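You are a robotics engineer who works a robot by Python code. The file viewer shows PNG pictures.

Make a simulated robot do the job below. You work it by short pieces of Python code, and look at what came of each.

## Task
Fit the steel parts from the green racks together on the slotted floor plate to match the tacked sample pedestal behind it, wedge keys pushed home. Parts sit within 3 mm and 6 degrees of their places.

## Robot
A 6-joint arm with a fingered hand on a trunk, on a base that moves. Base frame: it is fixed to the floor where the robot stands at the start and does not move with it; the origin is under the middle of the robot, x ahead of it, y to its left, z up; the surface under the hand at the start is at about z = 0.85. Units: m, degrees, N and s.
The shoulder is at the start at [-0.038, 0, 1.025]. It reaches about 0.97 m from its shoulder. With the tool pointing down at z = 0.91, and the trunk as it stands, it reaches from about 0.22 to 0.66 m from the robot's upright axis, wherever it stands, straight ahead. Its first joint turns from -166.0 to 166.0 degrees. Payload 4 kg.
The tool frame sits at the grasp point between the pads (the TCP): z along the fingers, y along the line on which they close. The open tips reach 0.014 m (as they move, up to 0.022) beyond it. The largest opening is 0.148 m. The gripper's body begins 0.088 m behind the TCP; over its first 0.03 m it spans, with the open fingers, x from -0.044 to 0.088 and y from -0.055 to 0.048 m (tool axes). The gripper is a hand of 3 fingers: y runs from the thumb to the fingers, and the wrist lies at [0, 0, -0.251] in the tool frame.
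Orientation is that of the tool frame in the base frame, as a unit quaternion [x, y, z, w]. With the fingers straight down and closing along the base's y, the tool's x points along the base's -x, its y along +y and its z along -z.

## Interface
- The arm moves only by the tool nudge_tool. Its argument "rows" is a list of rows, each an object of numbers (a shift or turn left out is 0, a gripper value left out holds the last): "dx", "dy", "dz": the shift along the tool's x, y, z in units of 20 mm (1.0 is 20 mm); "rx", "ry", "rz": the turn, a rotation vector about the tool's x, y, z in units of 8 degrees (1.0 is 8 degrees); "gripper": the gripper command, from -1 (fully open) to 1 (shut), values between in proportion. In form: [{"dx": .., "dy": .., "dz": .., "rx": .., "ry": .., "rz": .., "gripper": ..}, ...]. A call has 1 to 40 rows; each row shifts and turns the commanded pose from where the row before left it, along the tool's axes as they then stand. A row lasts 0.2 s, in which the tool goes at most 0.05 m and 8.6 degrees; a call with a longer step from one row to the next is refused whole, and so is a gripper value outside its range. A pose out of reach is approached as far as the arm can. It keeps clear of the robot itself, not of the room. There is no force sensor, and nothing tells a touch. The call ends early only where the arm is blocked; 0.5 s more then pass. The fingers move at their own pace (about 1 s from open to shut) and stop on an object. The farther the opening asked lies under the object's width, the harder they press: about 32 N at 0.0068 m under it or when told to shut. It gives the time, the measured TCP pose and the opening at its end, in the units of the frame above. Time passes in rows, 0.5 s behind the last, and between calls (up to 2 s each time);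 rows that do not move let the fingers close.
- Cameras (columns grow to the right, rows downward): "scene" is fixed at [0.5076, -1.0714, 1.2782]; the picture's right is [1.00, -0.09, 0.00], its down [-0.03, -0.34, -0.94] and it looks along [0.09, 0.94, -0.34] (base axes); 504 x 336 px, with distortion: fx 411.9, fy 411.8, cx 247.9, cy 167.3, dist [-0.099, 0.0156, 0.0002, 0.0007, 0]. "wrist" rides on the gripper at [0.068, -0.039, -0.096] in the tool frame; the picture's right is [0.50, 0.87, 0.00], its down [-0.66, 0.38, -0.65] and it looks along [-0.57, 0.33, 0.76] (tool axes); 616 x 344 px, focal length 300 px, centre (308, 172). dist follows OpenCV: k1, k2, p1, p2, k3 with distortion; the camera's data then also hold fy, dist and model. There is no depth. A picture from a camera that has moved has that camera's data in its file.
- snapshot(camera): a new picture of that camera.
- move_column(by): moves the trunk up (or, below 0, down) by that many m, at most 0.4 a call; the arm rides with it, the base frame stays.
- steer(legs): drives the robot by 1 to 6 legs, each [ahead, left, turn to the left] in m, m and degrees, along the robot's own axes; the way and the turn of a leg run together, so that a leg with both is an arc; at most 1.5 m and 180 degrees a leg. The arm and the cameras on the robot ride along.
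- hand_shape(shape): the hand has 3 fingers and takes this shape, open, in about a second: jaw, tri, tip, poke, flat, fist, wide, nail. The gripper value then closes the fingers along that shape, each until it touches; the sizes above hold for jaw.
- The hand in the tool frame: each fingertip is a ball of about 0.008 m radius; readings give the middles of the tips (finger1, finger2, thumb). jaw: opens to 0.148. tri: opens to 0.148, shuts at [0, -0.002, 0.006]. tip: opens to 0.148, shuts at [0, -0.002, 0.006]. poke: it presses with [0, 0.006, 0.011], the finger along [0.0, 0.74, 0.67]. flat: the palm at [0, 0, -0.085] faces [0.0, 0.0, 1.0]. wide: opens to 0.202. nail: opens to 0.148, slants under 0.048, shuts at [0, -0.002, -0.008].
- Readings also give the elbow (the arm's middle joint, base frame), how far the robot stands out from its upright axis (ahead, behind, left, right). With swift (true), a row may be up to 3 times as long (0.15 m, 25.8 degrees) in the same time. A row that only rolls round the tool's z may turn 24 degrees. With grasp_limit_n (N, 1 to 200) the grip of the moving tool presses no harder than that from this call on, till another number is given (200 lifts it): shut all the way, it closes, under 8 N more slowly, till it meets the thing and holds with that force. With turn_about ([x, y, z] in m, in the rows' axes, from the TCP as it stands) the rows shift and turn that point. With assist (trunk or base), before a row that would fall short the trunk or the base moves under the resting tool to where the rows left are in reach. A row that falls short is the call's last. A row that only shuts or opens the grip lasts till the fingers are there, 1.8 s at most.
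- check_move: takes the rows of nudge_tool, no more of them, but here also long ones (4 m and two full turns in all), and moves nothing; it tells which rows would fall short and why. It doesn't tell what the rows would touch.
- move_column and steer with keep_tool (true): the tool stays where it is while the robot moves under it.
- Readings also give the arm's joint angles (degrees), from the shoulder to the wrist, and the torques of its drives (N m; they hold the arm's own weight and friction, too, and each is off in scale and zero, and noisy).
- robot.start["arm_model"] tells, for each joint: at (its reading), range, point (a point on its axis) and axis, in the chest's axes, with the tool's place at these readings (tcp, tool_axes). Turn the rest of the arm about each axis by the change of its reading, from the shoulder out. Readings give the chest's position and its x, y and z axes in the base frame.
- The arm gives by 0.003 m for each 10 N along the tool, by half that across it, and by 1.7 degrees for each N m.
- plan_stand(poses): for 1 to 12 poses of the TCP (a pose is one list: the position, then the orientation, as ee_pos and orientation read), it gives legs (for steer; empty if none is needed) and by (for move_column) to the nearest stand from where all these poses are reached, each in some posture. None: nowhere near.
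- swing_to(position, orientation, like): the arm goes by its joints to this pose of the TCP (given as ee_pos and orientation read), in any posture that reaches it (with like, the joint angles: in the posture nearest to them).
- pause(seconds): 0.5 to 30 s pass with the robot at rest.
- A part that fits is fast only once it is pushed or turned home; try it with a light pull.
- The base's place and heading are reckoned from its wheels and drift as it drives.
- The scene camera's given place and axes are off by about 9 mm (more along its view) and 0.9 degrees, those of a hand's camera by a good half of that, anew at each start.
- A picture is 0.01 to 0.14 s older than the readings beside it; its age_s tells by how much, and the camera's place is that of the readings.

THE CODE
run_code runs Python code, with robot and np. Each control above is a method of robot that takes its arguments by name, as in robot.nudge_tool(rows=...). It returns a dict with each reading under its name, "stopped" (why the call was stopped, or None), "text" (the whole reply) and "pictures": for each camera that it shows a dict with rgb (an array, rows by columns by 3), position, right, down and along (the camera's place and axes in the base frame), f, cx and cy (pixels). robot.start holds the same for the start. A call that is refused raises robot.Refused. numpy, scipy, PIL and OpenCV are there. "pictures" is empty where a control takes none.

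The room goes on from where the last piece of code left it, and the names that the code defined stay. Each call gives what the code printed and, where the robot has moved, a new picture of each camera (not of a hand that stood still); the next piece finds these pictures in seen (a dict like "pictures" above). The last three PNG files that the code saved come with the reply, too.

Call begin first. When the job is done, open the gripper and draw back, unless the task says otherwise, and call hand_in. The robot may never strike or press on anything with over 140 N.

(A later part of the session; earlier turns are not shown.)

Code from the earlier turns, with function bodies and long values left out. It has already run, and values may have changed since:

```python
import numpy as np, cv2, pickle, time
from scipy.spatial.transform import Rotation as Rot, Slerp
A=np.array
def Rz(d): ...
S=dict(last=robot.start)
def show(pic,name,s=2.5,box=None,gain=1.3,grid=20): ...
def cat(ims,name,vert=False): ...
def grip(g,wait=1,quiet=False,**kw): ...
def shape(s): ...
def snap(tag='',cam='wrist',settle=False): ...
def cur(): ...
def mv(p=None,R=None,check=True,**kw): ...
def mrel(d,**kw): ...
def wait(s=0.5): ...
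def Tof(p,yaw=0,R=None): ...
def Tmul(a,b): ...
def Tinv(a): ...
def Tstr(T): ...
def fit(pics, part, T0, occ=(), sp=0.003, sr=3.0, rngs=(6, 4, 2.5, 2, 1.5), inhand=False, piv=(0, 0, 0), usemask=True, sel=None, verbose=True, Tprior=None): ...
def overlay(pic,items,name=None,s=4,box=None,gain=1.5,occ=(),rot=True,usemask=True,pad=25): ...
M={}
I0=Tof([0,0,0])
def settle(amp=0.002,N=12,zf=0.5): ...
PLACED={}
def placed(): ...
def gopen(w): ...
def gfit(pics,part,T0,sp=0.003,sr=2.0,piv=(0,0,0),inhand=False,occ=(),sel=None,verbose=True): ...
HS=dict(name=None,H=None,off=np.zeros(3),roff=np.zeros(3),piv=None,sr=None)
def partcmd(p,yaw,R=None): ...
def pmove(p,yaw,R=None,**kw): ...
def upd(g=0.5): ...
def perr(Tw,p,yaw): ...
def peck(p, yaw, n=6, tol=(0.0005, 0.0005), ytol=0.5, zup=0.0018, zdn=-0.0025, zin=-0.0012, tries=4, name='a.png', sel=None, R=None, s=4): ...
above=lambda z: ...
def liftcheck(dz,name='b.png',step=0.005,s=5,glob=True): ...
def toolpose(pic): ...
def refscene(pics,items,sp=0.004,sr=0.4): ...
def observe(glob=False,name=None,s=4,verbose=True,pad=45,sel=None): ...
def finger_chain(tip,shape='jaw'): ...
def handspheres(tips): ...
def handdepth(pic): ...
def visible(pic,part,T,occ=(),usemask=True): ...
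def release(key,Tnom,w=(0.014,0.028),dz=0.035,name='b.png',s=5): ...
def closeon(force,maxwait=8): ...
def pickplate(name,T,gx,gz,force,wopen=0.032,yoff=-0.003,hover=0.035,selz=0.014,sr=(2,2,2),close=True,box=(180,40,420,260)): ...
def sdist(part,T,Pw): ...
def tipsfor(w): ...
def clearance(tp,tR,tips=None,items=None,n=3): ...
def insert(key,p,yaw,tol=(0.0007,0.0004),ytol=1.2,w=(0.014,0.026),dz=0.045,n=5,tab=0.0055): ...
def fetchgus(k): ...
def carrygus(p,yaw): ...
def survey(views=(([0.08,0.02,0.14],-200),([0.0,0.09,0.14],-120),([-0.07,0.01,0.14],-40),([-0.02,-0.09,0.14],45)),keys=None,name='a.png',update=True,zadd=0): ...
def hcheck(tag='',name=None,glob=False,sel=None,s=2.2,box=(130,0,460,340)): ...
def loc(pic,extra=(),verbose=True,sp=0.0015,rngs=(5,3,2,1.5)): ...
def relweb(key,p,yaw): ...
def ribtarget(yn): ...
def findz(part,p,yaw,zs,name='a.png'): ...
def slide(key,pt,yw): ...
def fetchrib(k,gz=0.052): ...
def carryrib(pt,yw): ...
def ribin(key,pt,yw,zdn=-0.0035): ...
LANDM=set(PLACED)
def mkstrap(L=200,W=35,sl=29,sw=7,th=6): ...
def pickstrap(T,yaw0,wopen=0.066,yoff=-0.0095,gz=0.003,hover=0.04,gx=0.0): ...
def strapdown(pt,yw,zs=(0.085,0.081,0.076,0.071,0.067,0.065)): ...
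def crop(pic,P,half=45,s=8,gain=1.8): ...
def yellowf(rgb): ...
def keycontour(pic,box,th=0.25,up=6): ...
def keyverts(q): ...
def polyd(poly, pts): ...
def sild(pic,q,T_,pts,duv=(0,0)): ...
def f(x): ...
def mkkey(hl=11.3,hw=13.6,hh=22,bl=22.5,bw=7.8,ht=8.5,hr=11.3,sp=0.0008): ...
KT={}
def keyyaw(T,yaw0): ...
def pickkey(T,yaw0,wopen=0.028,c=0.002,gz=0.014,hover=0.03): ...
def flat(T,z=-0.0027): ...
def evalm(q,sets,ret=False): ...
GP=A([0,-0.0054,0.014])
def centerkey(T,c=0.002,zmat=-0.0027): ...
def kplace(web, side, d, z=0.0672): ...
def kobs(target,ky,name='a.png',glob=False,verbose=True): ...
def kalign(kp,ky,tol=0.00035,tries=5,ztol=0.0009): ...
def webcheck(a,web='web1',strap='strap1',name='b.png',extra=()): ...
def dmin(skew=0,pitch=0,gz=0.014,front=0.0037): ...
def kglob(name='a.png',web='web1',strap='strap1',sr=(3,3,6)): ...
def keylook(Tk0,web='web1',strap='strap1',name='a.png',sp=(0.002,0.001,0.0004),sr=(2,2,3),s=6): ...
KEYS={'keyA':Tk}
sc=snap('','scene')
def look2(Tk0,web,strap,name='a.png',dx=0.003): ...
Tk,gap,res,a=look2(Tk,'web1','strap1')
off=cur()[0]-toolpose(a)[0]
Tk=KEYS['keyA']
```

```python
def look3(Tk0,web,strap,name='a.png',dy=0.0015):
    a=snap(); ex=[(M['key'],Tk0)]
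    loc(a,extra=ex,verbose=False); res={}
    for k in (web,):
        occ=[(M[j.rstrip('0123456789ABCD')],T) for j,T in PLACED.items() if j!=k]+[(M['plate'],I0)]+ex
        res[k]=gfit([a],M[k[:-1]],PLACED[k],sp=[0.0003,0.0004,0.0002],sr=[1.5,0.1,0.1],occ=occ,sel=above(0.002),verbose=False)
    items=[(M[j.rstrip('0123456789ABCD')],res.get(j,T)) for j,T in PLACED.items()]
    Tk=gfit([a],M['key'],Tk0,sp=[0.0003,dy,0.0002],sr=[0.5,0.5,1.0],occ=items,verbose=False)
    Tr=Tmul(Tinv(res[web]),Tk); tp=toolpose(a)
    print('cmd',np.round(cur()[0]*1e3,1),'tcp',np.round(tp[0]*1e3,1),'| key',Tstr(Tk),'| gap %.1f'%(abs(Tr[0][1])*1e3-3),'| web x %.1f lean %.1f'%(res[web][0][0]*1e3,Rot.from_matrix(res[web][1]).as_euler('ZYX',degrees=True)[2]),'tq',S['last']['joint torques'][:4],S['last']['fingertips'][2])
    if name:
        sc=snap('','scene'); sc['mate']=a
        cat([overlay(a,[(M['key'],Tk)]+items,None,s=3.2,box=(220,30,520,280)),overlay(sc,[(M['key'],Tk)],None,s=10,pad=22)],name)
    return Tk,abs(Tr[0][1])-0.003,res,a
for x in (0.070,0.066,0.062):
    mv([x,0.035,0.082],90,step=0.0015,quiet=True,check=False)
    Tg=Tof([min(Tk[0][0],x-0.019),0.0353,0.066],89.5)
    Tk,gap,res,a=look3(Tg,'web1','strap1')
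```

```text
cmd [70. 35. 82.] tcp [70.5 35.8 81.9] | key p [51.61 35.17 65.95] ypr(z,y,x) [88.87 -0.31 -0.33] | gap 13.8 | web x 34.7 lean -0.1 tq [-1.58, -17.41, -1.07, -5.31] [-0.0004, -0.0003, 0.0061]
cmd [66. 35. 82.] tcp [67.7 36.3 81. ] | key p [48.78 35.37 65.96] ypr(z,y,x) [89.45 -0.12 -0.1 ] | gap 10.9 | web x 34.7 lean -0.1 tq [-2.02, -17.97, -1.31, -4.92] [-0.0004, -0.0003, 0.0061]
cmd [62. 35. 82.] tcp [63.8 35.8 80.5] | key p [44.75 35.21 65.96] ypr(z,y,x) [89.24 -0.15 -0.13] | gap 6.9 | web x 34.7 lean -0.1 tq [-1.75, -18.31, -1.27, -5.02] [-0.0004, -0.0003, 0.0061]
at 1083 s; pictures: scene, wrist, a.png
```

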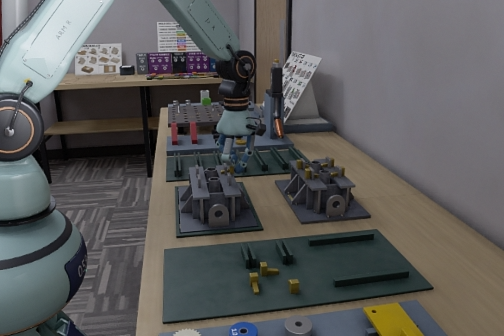

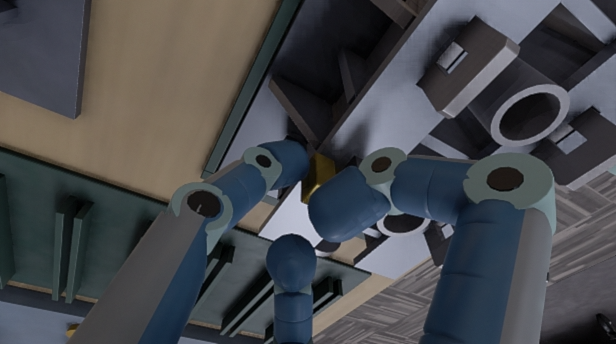

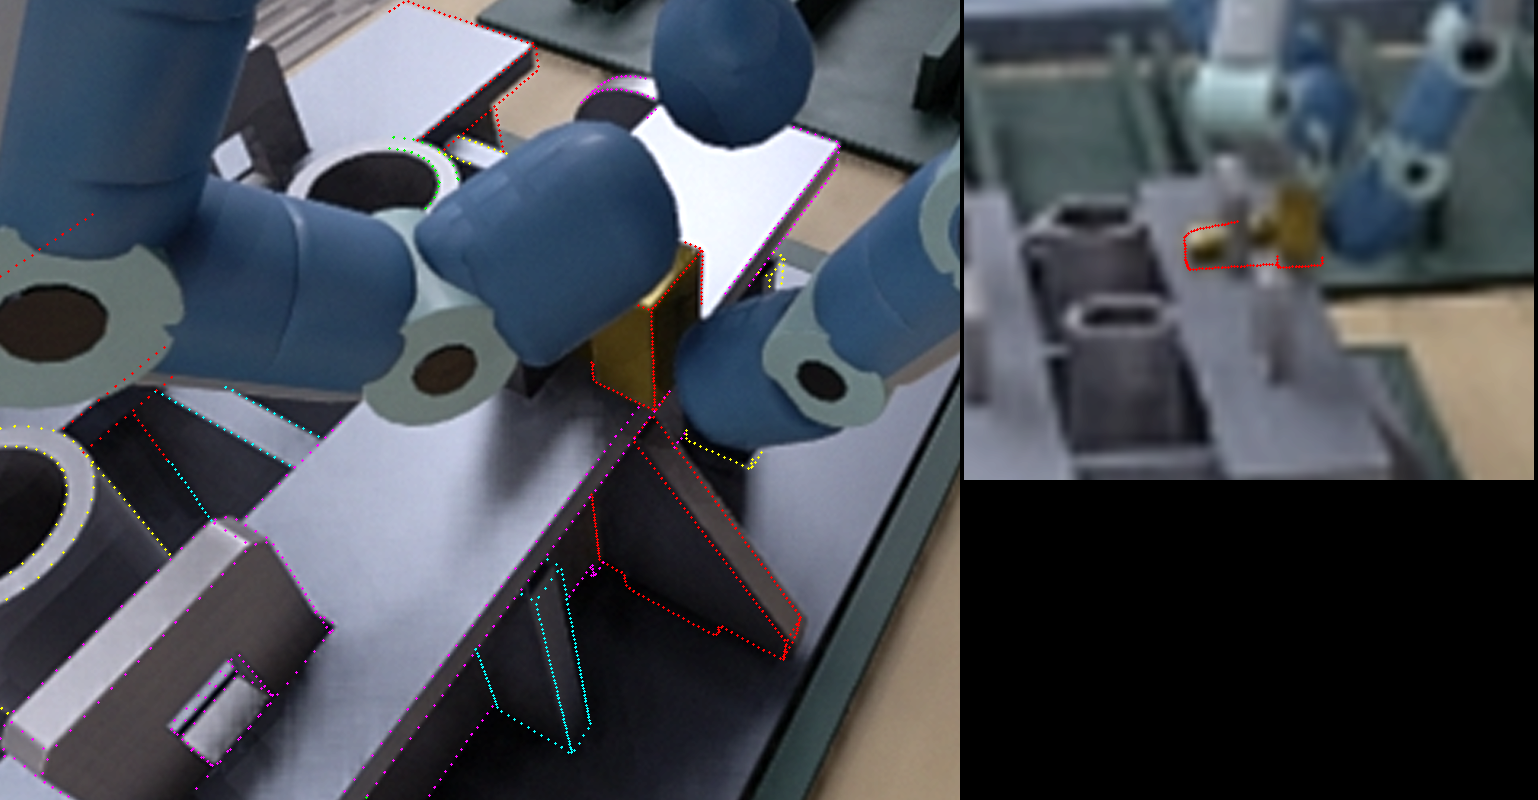

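```python
for x in (0.059,0.057,0.055,0.053):
    mv([x,0.035,0.082],90,step=0.001,quiet=True,check=False)
    Tg=Tof([max(min(Tk[0][0],x-0.0175),0.037),0.0353,0.066],89.5)
    Tk,gap,res,a=look3(Tg,'web1','strap1')
    if S['last']['joint torques'][3]>-3.0: break
```

```text
cmd [59. 35. 82.] tcp [60.3 35.2 80.5] | key p [41.41 35.08 65.89] ypr(z,y,x) [88.92 -0.26 -0.09] | gap 3.6 | web x 34.6 lean -0.2 tq [-1.93, -17.71, -1.5, -4.89] [-0.0004, -0.0003, 0.0061]
cmd [57. 35. 82.] tcp [58.8 35.5 80.6] | key p [39.86 35.26 65.96] ypr(z,y,x) [89.07 -0.2  -0.19] | gap 1.9 | web x 34.7 lean -0.1 tq [-1.91, -18.03, -1.38, -4.74] [-0.0004, -0.0003, 0.0061]
cmd [55. 35. 82.] tcp [56.7 35.1 80.4] | key p [37.71 35.06 65.9 ] ypr(z,y,x) [88.64 -0.18  0.03] | gap -0.2 | web x 34.7 lean -0.2 tq [-1.88, -17.53, -1.55, -4.74] [-0.0004, -0.0003, 0.0061]
cmd [53. 35. 82.] tcp [53.2 35.7 80.8] | key p [34.19 35.34 66.02] ypr(z,y,x) [89.82 -0.09 -0.28] | gap -0.9 | web x 34.4 lean 1.9 tq [-1.7, -17.69, -1.66, -4.83] [-0.0004, -0.0003, 0.0061]
at 1085 s; pictures: scene, wrist, a.png
```

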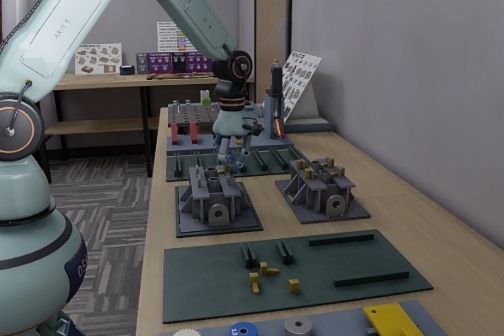

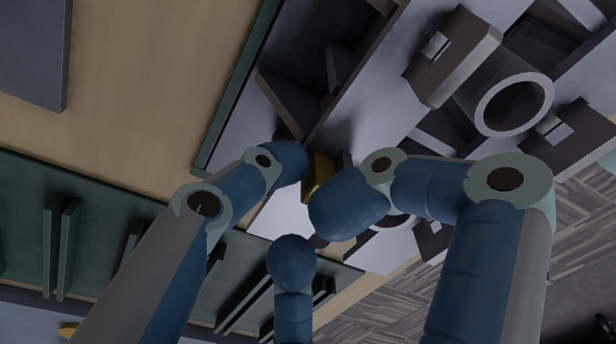

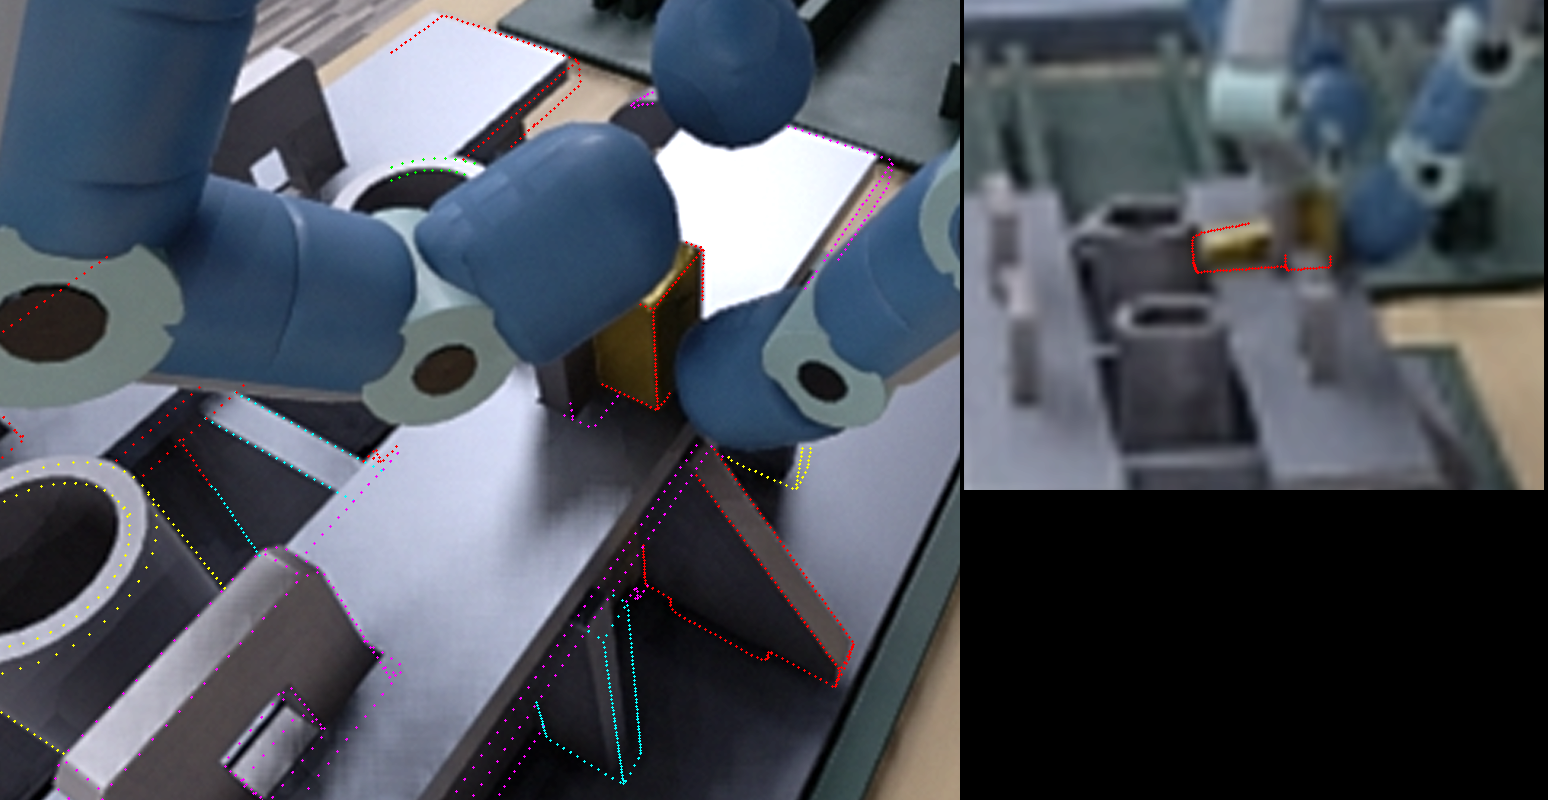

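```python
mv([0.066,0.035,0.082],90,step=0.0015,quiet=True,check=False); mv([0.07,0.035,0.135],90,step=0.01)
shape('wide')
mv([0.04,0.045,0.118],60,step=0.01); b1=snap('keyA',settle=True); loc(b1)
Tk=gfit([b1],M['key'],Tof([0.038,0.0352,0.066],89.5),sp=[0.0003,0.0015,0.0002],sr=[0.5,0.5,1.0],occ=placed())
fit([b1],M['web'],PLACED['web1'],sp=0.0005,sr=[1.5,0.2,0.2],occ=[(M[j.rstrip('0123456789ABCD')],T) for j,T in PLACED.items() if j!='web1']+[(M['plate'],I0),(M['key'],Tk)])
bx=crop(b1,Tk[0]+[0,0,0.008],55)
cat([overlay(b1,[],None,s=7,box=bx),overlay(b1,[(M['key'],Tk)]+placed(),None,s=7,box=bx)],'a.png')
overlay(b1,[(M['key'],Tk),(M['plate'],I0)]+placed(),'b.png',s=2.6,box=(0,0,616,344))
```

```text
t 1089 p [ 68.9  35.3 132.3] err [-1.1  0.3 -2.7] erot [0.01 0.16 0.11] w 0.0 
wide 0.2011 [[0.0941, 0.0546, -0.0097], [-0.0942, 0.0546, -0.0094], [0.0, -0.1074, -0.0125]]
t 1091 p [ 40.5  45.7 114.6] err [ 0.5  0.7 -3.4] erot [-0.1  -0.05 -0.22] w 0.2023 
loc: true-cmd [ 1.68  1.41 -3.22] [0.24 0.01 0.02]
fit p [38.23 34.91 65.76] ypr(z,y,x) [89.75 -0.08 -0.51] n [193] rms 0.18 sd [0.15 0.09 0.18] [0.32 0.43 0.42]
fit p [34.64 -0.02 -0.33] ypr(z,y,x) [-90.03   0.04  -0.19] n [84] rms 0.25 sd [0.38 0.41 0.44] [0.29 0.19 0.18]
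at 1091 s; pictures: scene, wrist, a.png, b.png
```

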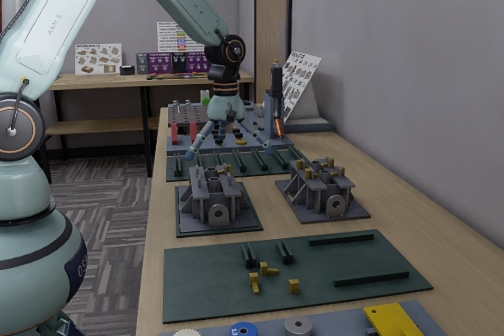

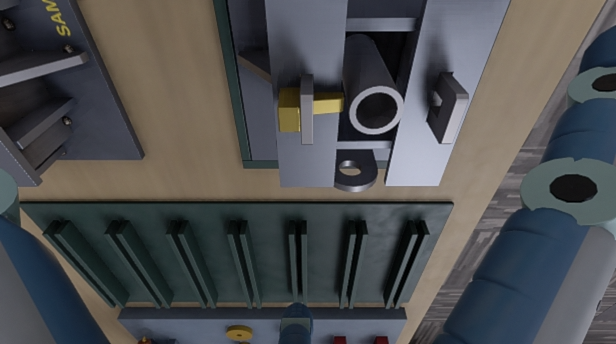

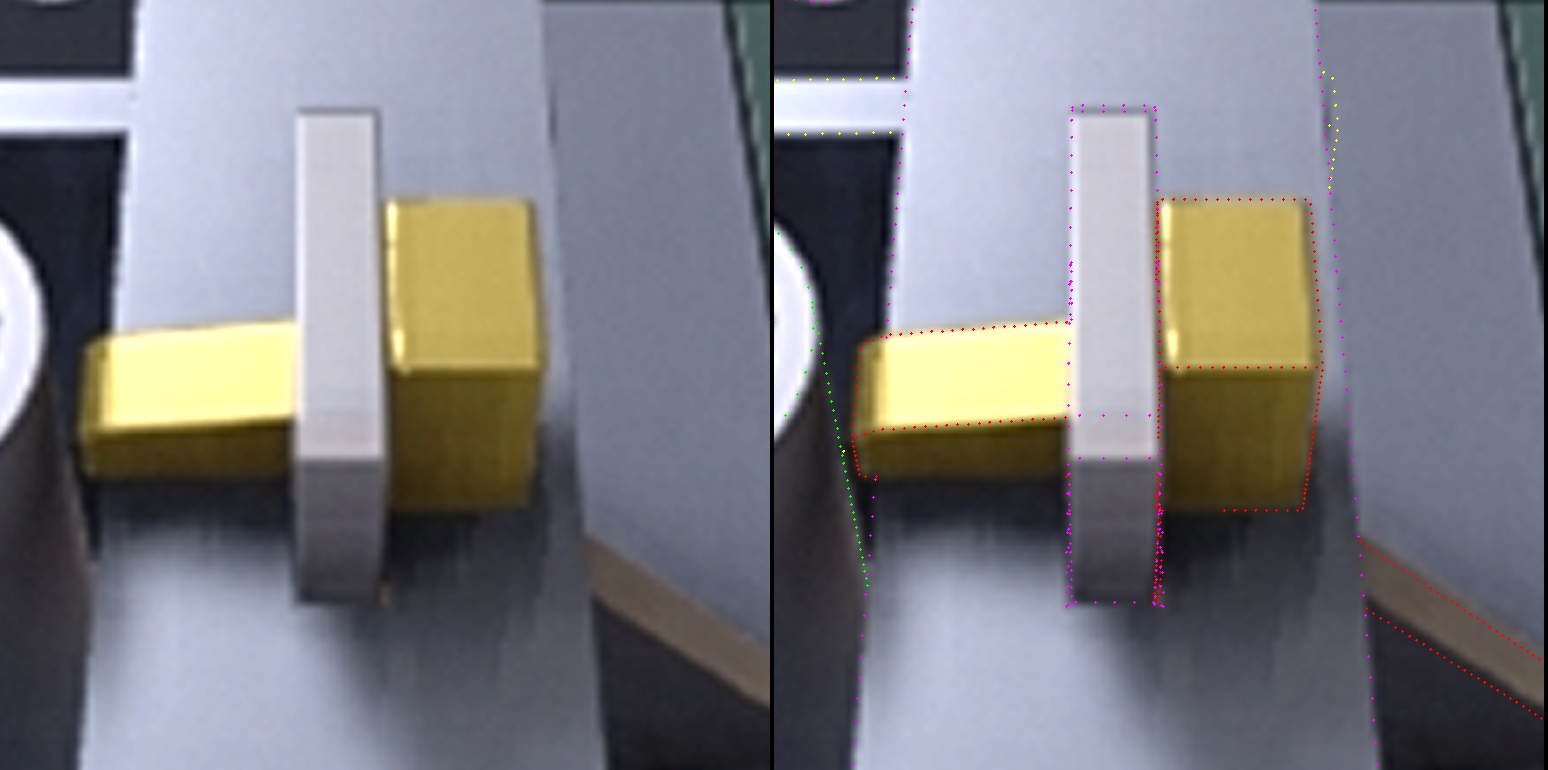

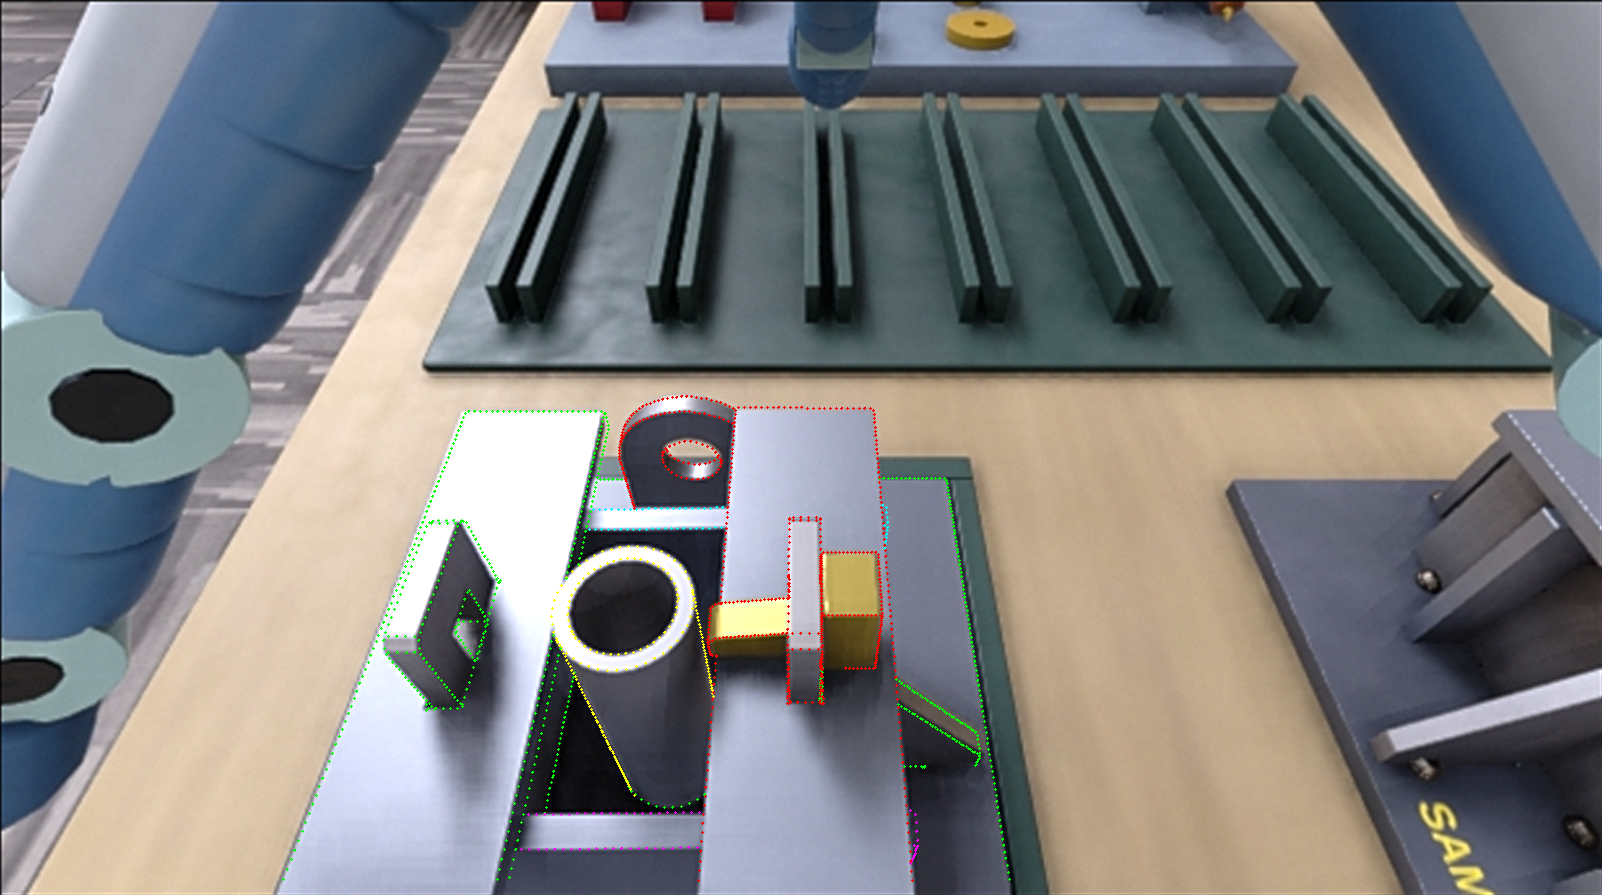

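```python
PLACED['keyA']=Tof([0.0381,0.0350,0.066],89.8)
def pickkey2(T,yaw0,c=-0.0012,force=3.5,wopen=0.028,hover=0.03):
    part=M['key']
    def tcp(T): return T[0]+T[1]@GP+Rz(keyyaw(T,yaw0)).apply([0,-c,0.006])
    T=flat(T)
    grip(gopen(wopen),wait=3,quiet=False,grasp_limit_n=20)
    mv(tcp(T)+[0,0,hover+0.03],keyyaw(T,yaw0),step=0.02)
    mv(tcp(T)+[0,0,hover],keyyaw(T,yaw0),step=0.01); settle(0.0015,8); a=snap()
    T=gfit([a],part,T,sp=[0.0015,0.0015,0.0003],sr=[0.1,0.1,1.0])
    i00=overlay(a,[(part,T)],None,s=4,box=(220,60,380,240))
    mv(tcp(T),keyyaw(T,yaw0),step=0.006); settle(0.001,8)
    T,i0=centerkey(T,c)
    grip(gopen(0.019),wait=1,grasp_limit_n=force,quiet=True); closeon(force)
    i1=hcheck('closed',glob=True,s=4,box=(220,60,380,240))
    cat([i00,i0,i1],'a.png')
mv([0.06,0.0,0.16],60,step=0.02); mv([0.09,-0.36,0.14],0,step=0.025); shape('jaw')
pickkey2(KT['key1'],0)
```

```text
t 1093 p [ 60.1  -0.1 158.8] err [ 0.1 -0.1 -1.2] erot [ 0.05 -0.1  -0.07] w 0.2023 
t 1096 p [  88.6 -359.6  140. ] err [-1.4  0.4 -0. ] erot [0.12 0.11 0.  ] w 0.2023 
jaw 0.1479 [[0.072, 0.0419, 0.0056], [-0.0714, 0.0409, 0.0055], [0.0, -0.0823, 0.0072]]
g 0.6216216216216216 w 0.0276 tips [[0.0191, 0.0108, 0.0061], [-0.0192, 0.0103, 0.0058], [0.0, -0.0223, 0.0057]] None
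t 1101 p [  98.5 -370.    74.4] err [ 0.9  2.  -2.9] erot [ 0.24  0.22 -0.21] w 0.0273 
t 1102 p [  97.3 -370.1   46. ] err [-0.3  1.9 -1.3] erot [ 0.13  0.22 -0.1 ] w 0.0273 
fit p [  96.72 -367.46   -2.71] ypr(z,y,x) [-0.67 -0.    0.02] n [204] rms 0.15 sd [0.19 0.11 0.28] [0.1  0.1  0.51]
t 1106 p [  95.4 -371.9   16.6] err [-1.3 -0.2 -0.7] erot [ 0.13  0.22 -0.13] w 0.0273 
fit p [  97.19 -367.81   -2.41] ypr(z,y,x) [-0.77  0.02  0.  ] n [242] rms 0.17 sd [0.25 0.13 0.29] [0.09 0.1  0.38]
grip point in tool [-0.5 -1.9  4.8] p [-0.53  3.44 18.83] ypr(z,y,x) [179.98   0.12 179.94]
closed w 0.0111 [[0.0129, 0.0066, 0.0059], [-0.0112, 0.0073, 0.0058], [-0.0003, -0.0139, 0.0061]]
closed H p [-0.03  3.69 18.69] ypr(z,y,x) [ 179.75   -1.   -180.  ] w 0.0111 [[0.0129, 0.0066, 0.0059], [-0.0112, 0.0073, 0.0058], [-0.0003, -0.0139, 0.0061]] -20.47
at 1111 s; pictures: scene, wrist, a.png
```

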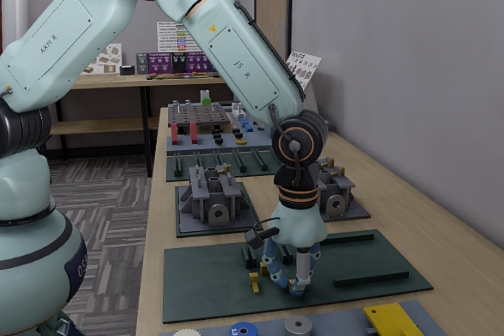

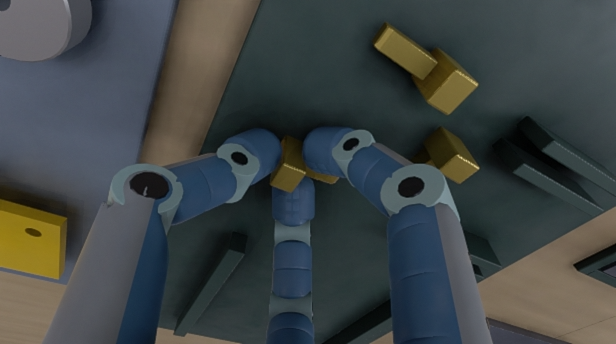

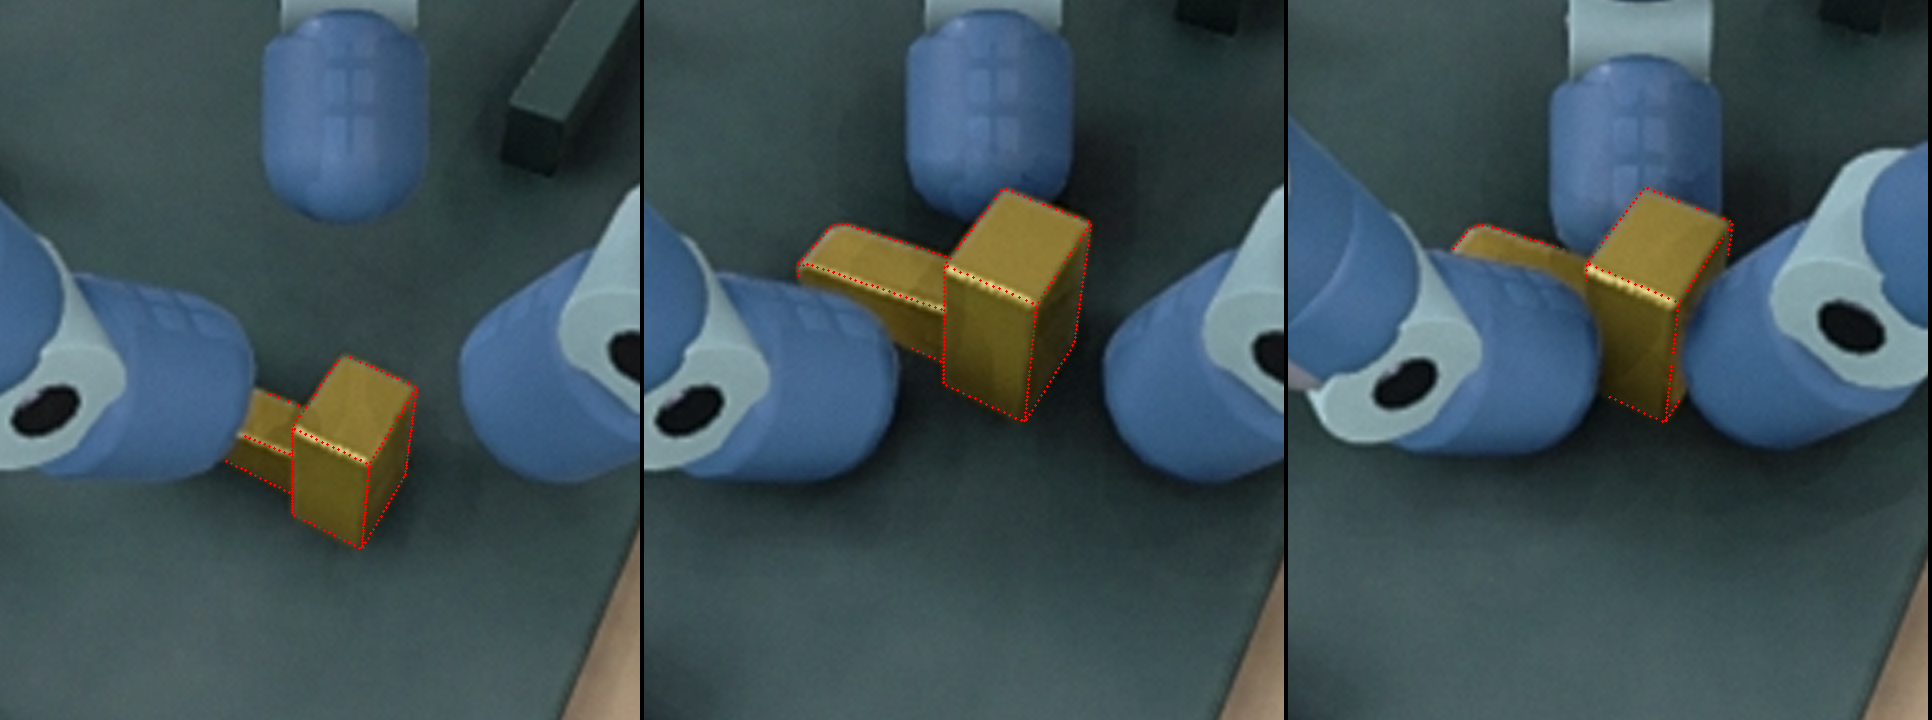

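```python
HS['sr']=[1.5,1.5,3]
mrel([0,0,0.01],step=0.004); hcheck('10mm',glob=True)
mrel([0,0,0.11],step=0.015); hcheck('up',glob=True)
mv([0.085,-0.035,0.135],0,step=0.018); hcheck('over',glob=True)
mv(None,90,astep=6); hcheck('turned',name='b.png',glob=True,s=4,box=(220,60,380,240)); print(S['last']['joint angles'])
HS['off']=np.zeros(3); HS['roff']=np.zeros(3)
kp,ky=kplace('web1',-1,0.028,0.078)
pmove(kp+[0,0,0.02],ky,step=0.01); pmove(kp,ky,step=0.005); settle(0.001,8)
kobs(kp,ky,glob=True); upd(1.0); print(S['last']['joint angles'])
```

```text
t 1112 p [  97.  -371.3   26.8] err [ 0.3  0.3 -0.5] erot [ 0.12  0.11 -0.13] w 0.0111 
10mm H p [ 0.32  3.53 18.37] ypr(z,y,x) [-179.96   -1.3   179.97] w 0.0111 [[0.0129, 0.0066, 0.0059], [-0.0112, 0.0073, 0.0058], [-0.0003, -0.0139, 0.0061]] -20.0
t 1114 p [  95.7 -372.5  137. ] err [-1.  -0.9 -0.3] erot [ 0.12  0.11 -0.13] w 0.0111 
up H p [-0.32  3.95 19.15] ypr(z,y,x) [ 179.86   -1.39 -179.85] w 0.0111 [[0.0129, 0.0066, 0.0059], [-0.0112, 0.0073, 0.0058], [-0.0003, -0.0139, 0.0061]] -17.92
t 1118 p [ 83.5 -34.6 134.1] err [-1.5  0.4 -0.9] erot [-0.01 -0.11  0.  ] w 0.0106 
over H p [-0.47  3.89 20.18] ypr(z,y,x) [179.69  -3.94 178.49] w 0.0106 [[0.0125, 0.0066, 0.0066], [-0.0123, 0.0064, 0.0076], [-0.0003, -0.0139, 0.0061]] -17.18
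t 1122 p [ 84.8 -35.7 135.2] err [-0.2 -0.7  0.2] erot [ 0.17  0.15 -0.13] w 0.0108 
turned H p [ 0.22  3.21 18.86] ypr(z,y,x) [-178.93   -2.62  179.25] w 0.0108 [[0.0125, 0.0066, 0.0066], [-0.0117, 0.0066, 0.0062], [-0.0003, -0.0139, 0.0061]] -17.38
[-15.4, 19.4, 0.0, 104.3, -2.4, 49.1, -162.9]
t 1123 p [ 68.5 -36.  115.5] err [-0.8 -0.7 -1.4] erot [-0.   -0.03  0.11] w 0.0108 
t 1124 p [ 68.3 -35.6  96. ] err [-1.  -0.3 -0.9] erot [-0.17 -0.02  0.11] w 0.0108 
 key err(side,fwd,up) [-0.76 -0.34  0.24] tip [-1.38 -0.34  0.3 ] rot [ 0.2 -0.5  1.6] H p [ 0.9   3.   18.21] ypr(z,y,x) [179.6   -2.07 179.57]
[-14.4, 21.0, 0.0, 109.3, 1.1, 42.3, -167.6]
at 1126 s; pictures: scene, wrist, b.png, a.png
```

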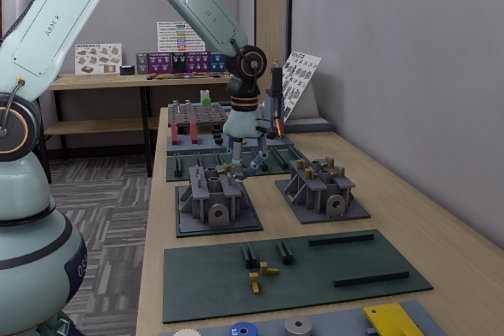

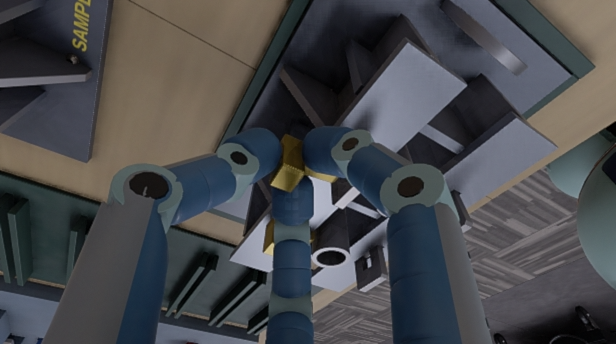

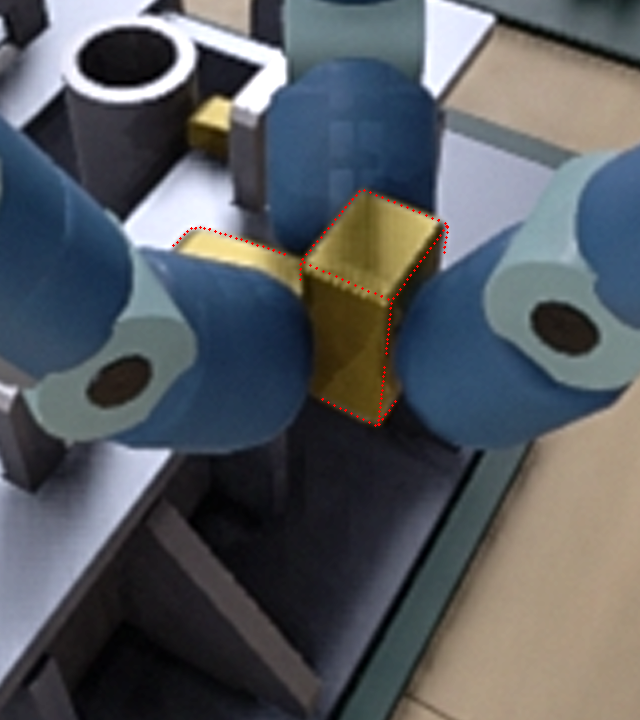

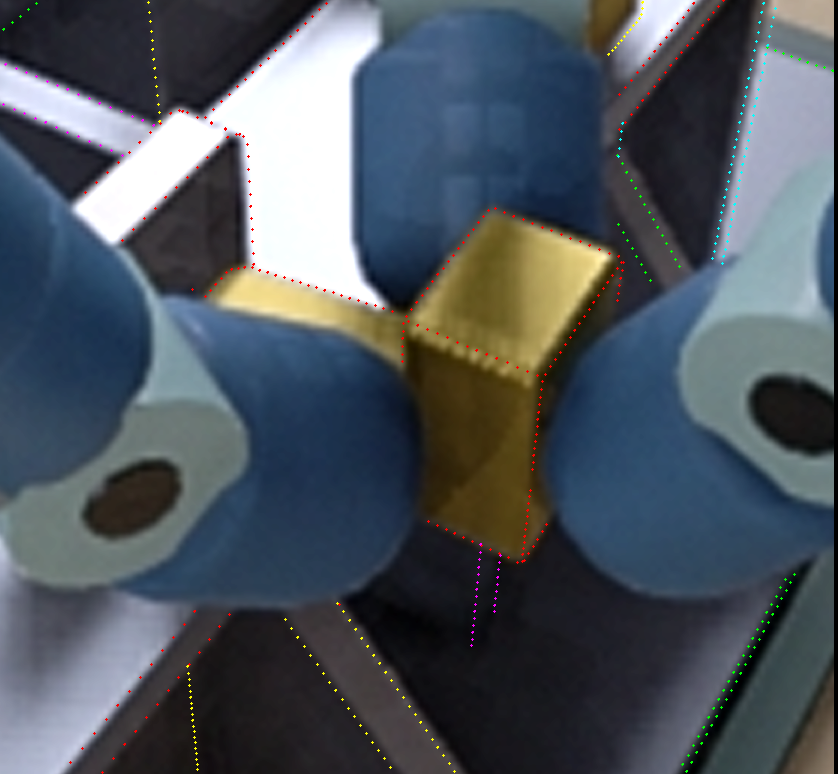

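```python
def setref(p=(0.0,0.00365,0.0188),roll=-1.0):
    HS['Href']=(A(p),Rot.from_euler('ZYX',[180,roll,180],degrees=True).as_matrix()); HS['H']=HS['Href']
def kobs(target,ky,name='a.png',glob=False,verbose=True,items=None):
    pic=snap('obs'); part=M['key']; tp=toolpose(pic)
    loc(pic,extra=[(part,Tmul(tp,HS['H']))],verbose=False)
    Hn=fit([pic],part,HS['H'],Tprior=HS['Href'],sp=[0.00012,0.0003,0.00012],sr=[1.0,0.3,1.0],rngs=(3,2,1.5),inhand=True,piv=HS['piv'],occ=placed()+[(M['plate'],I0)],verbose=False)
    HS['H']=Hn; Tw=Tmul(toolpose(pic),Hn); HS['pic']=pic; HS['Tw']=Tw
    e,er=perr(Tw,target,ky); tip=Rz(-ky).apply(Tw[0]+Tw[1]@A([0,0.0223,0])-target)-[0,0.0223,0]
    tp=toolpose(pic); c=clearance(tp[0],Rot.from_matrix(tp[1]))[0]
    if verbose: print(' err(side,fwd,up)',np.round(e*1e3,2),'tip',np.round(tip*1e3,2),'rot',np.round(er,1),'H',Tstr(Hn),c,S['last']['joint torques'][3])
    if name: overlay(pic,[(part,Tw),(M['plate'],I0)]+placed(),name,s=6,pad=40)
    return e,er,tip
setref(); kobs(kp,ky,None); upd(0.7)
kp,ky=kplace('web1',-1,0.026,0.070); pmove(kp,ky,step=0.003,quiet=True); kobs(kp,ky,None); upd(0.5)
kp,ky=kplace('web1',-1,0.024,0.0675); print(kalign(kp,ky)); kobs(kp,ky); print(S['last']['joint angles'])
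```

```text
err(side,fwd,up) [ 0.01 -0.06 -0.39] tip [-0.68 -0.07 -0.38] rot [ 0.  -1.4  1.8] H p [ 0.14  3.26 18.88] ypr(z,y,x) [179.38  -1.16 179.44] (14.4, 'web1', 'f0.0.3') -5.08
 err(side,fwd,up) [1.25 0.11 0.41] tip [1.39 0.11 0.35] rot [-0.2  0.1 -0.4] H p [ 0.17  3.18 18.88] ypr(z,y,x) [179.63  -1.27 179.42] (9.2, 'strap1', 'f0.0.0') -5.3
 err(side,fwd,up) [-0.33 -0.64  0.46] tip [-0.25 -0.64  0.33] rot [-0.3  0.1 -0.2] H p [ 0.2   3.05 18.91] ypr(z,y,x) [179.8   -1.39 179.15] (6.5, 'strap1', 'f0.0.0') -4.91
True
 err(side,fwd,up) [-0.34 -0.71  0.44] tip [-0.19 -0.71  0.24] rot [-0.5  0.3 -0.4] H p [ 0.21  2.98 18.92] ypr(z,y,x) [-179.98   -1.49  178.94] (6.5, 'strap1', 'f0.0.0') -4.91
[-15.1, 21.7, 0.0, 110.3, -1.0, 40.9, -163.8]
at 1128 s; pictures: scene, wrist, a.png
```

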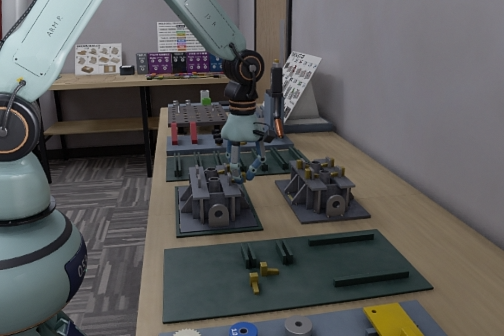

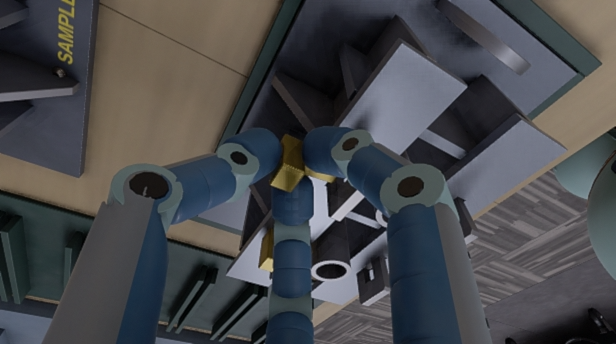

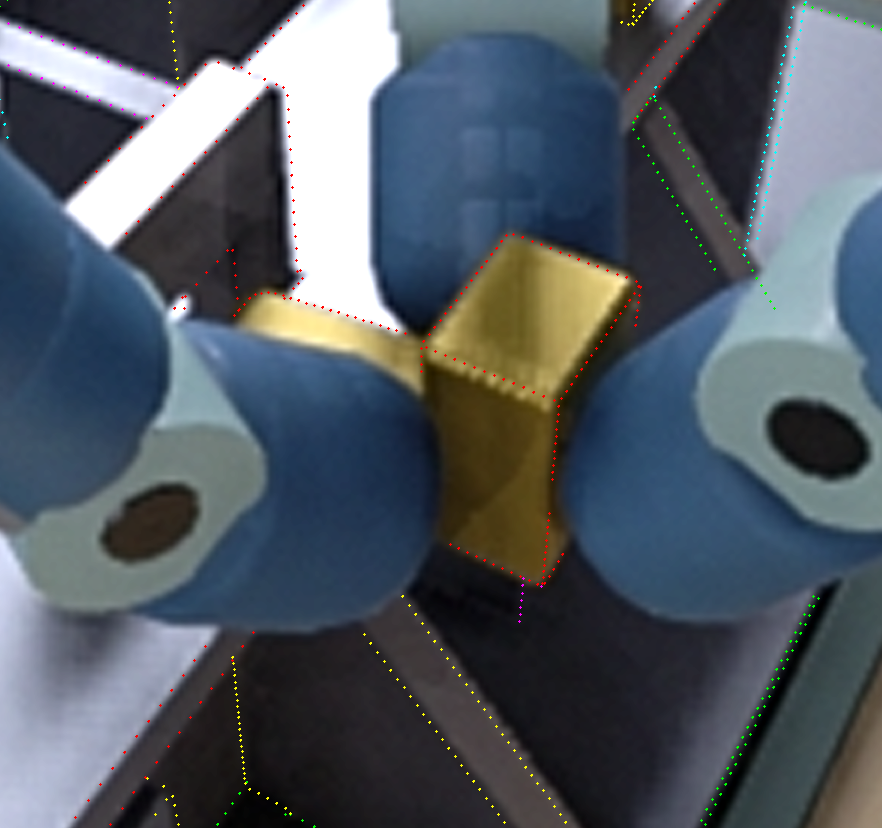

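```python
def weblean(a,web,ex):
    occ=[(M[j.rstrip('0123456789ABCD')],T) for j,T in PLACED.items() if j!=web]+[(M['plate'],I0)]+ex
    Tw=gfit([a],M['web'],PLACED[web],sp=[0.0003,0.0004,0.0002],sr=[1.5,0.1,0.1],occ=occ,sel=above(0.002),verbose=False)
    return Tw,Rot.from_matrix(Tw[1]).as_euler('ZYX',degrees=True)[2]
def kadv(web,side,dy,d,z=0.067,dside=0,dz=0,name='a.png'):
    kp,ky=kplace(web,side,d,z)
    mrel(Rz(ky).apply([dside,dy,dz]),n=max(2,int(abs(dy)/0.0012)),quiet=True,check=False)
    e,er,tip=kobs(kp,ky,name); Tw,ln=weblean(HS['pic'],web,[(M['key'],HS['Tw'])]); Tr=Tmul(Tinv(Tw),HS['Tw'])
    print('   web',Tstr(Tw),'gap %.1f'%(abs(Tr[0][1])*1e3-3)); return e,er,tip,ln,abs(Tr[0][1])-0.003
r_=kadv('web1',-1,0.0055,0.019,dz=-0.0007)
```

```text
err(side,fwd,up) [-0.51 -0.58 -0.95] tip [-0.01 -0.58 -0.9 ] rot [ 0.1  0.3 -1.3] H p [ 0.11  3.06 18.84] ypr(z,y,x) [-179.01   -1.53  179.56] (3.3, 'strap1', 'f0.0.0') -4.61
   web p [34.93  0.39 -0.32] ypr(z,y,x) [-89.96   0.06   0.19] gap 19.7
at 1129 s; pictures: scene, wrist, a.png
```

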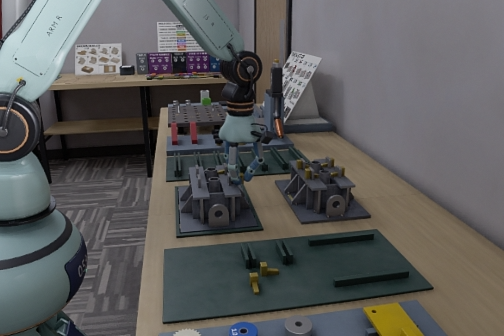

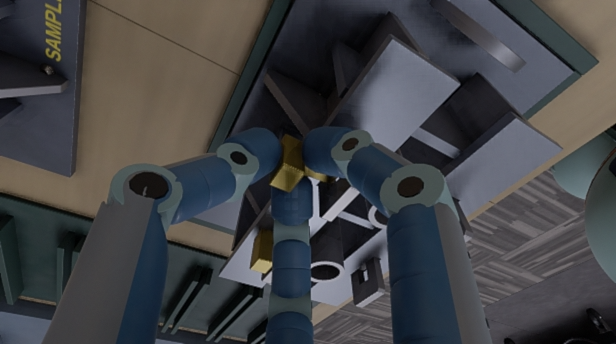

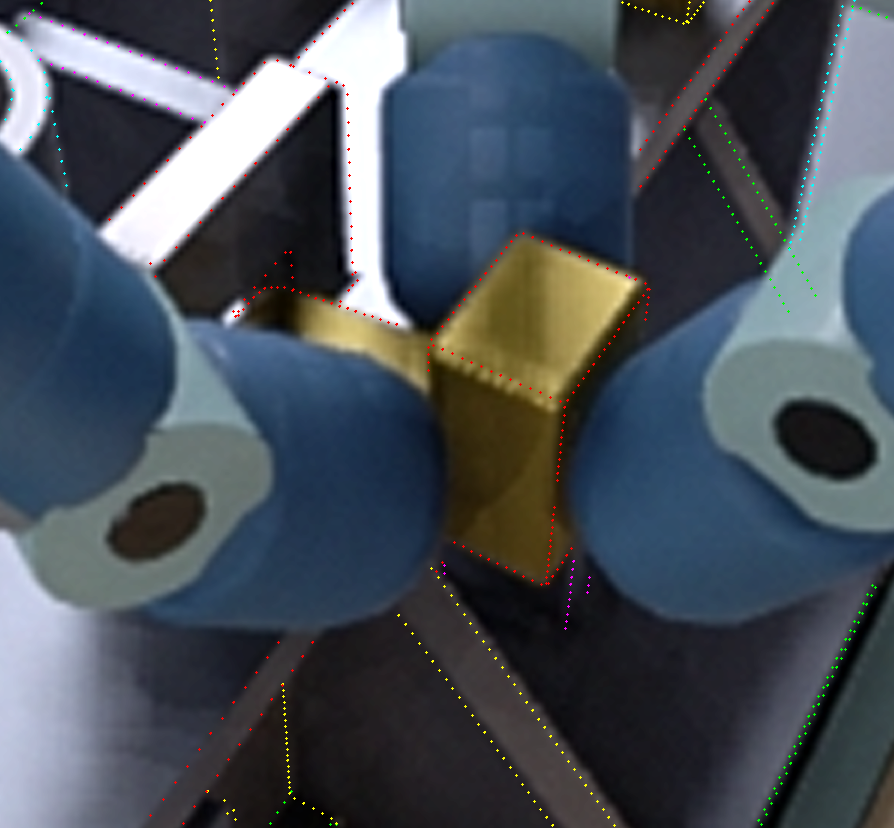

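```python
r_=kadv('web1',-1,0.003,0.0165,dside=0.0003,dz=0.0003)
if abs(r_[3])<0.7: r_=kadv('web1',-1,min(0.0028,r_[4]-0.0138),0.014)
```

```text
err(side,fwd,up) [ 0.17  1.02 -0.06] tip [0.53 1.02 0.01] rot [ 0.2  0.4 -0.9] H p [ 0.18  3.12 18.84] ypr(z,y,x) [-179.33   -1.61  179.67] (0.7, 'web1', 'f0.0.3') -4.85
   web p [34.97  0.38 -0.31] ypr(z,y,x) [-89.95   0.04   0.12] gap 15.5
 err(side,fwd,up) [-0.01 -0.16 -0.59] tip [ 0.39 -0.17 -0.38] rot [ 0.5  0.4 -1. ] H p [ 0.16  3.14 18.79] ypr(z,y,x) [-179.22   -1.67  179.96] (-0.4, 'web1', 'f1.0.3') -4.56
   web p [35.02  0.36 -0.32] ypr(z,y,x) [-89.92   0.07   0.18] gap 14.2
at 1130 s; pictures: scene, wrist, a.png
```

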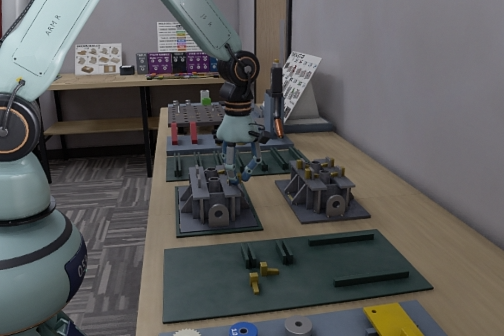

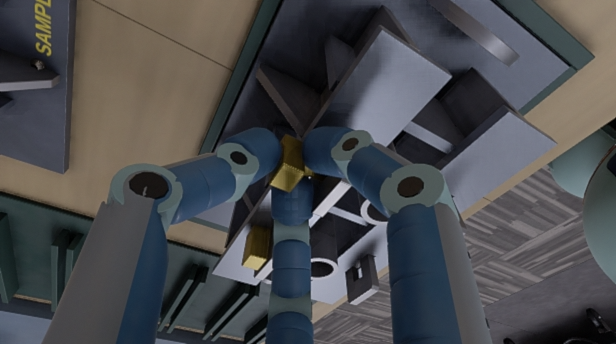

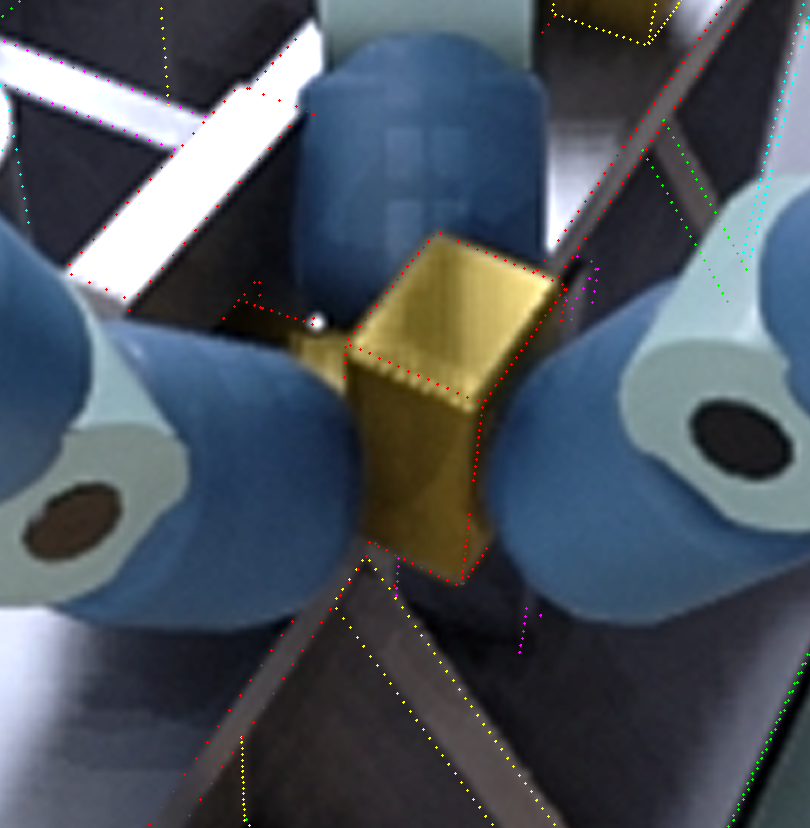

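```python
def krelease(ky):
    mrel(Rz(ky).apply([0,0.0008,-0.0003]),n=2,quiet=True,check=False)
    grip(gopen(0.0175),wait=1,grasp_limit_n=10,quiet=True)
    mrel(Rz(ky).apply([0,-0.002,0]),n=2,quiet=True,check=False)
    Tk0=Tof([HS['Tw'][0][0],HS['Tw'][0][1],0.066],ky)
    mrel([0,0,0.024],step=0.004,quiet=True,check=False)
    Tk,a=keylook(Tk0,sp=(0.0005,0.001,0.0004),sr=(2,2,2))
    return Tk
Tk=krelease(ky)
```

```text
fit p [ 51.37 -35.55  65.75] ypr(z,y,x) [87.48 -0.3   0.7 ] n [138] rms 0.14 sd [0.24 0.12 0.35] [0.51 0.75 0.79]
at 1135 s; pictures: scene, wrist, a.png
```

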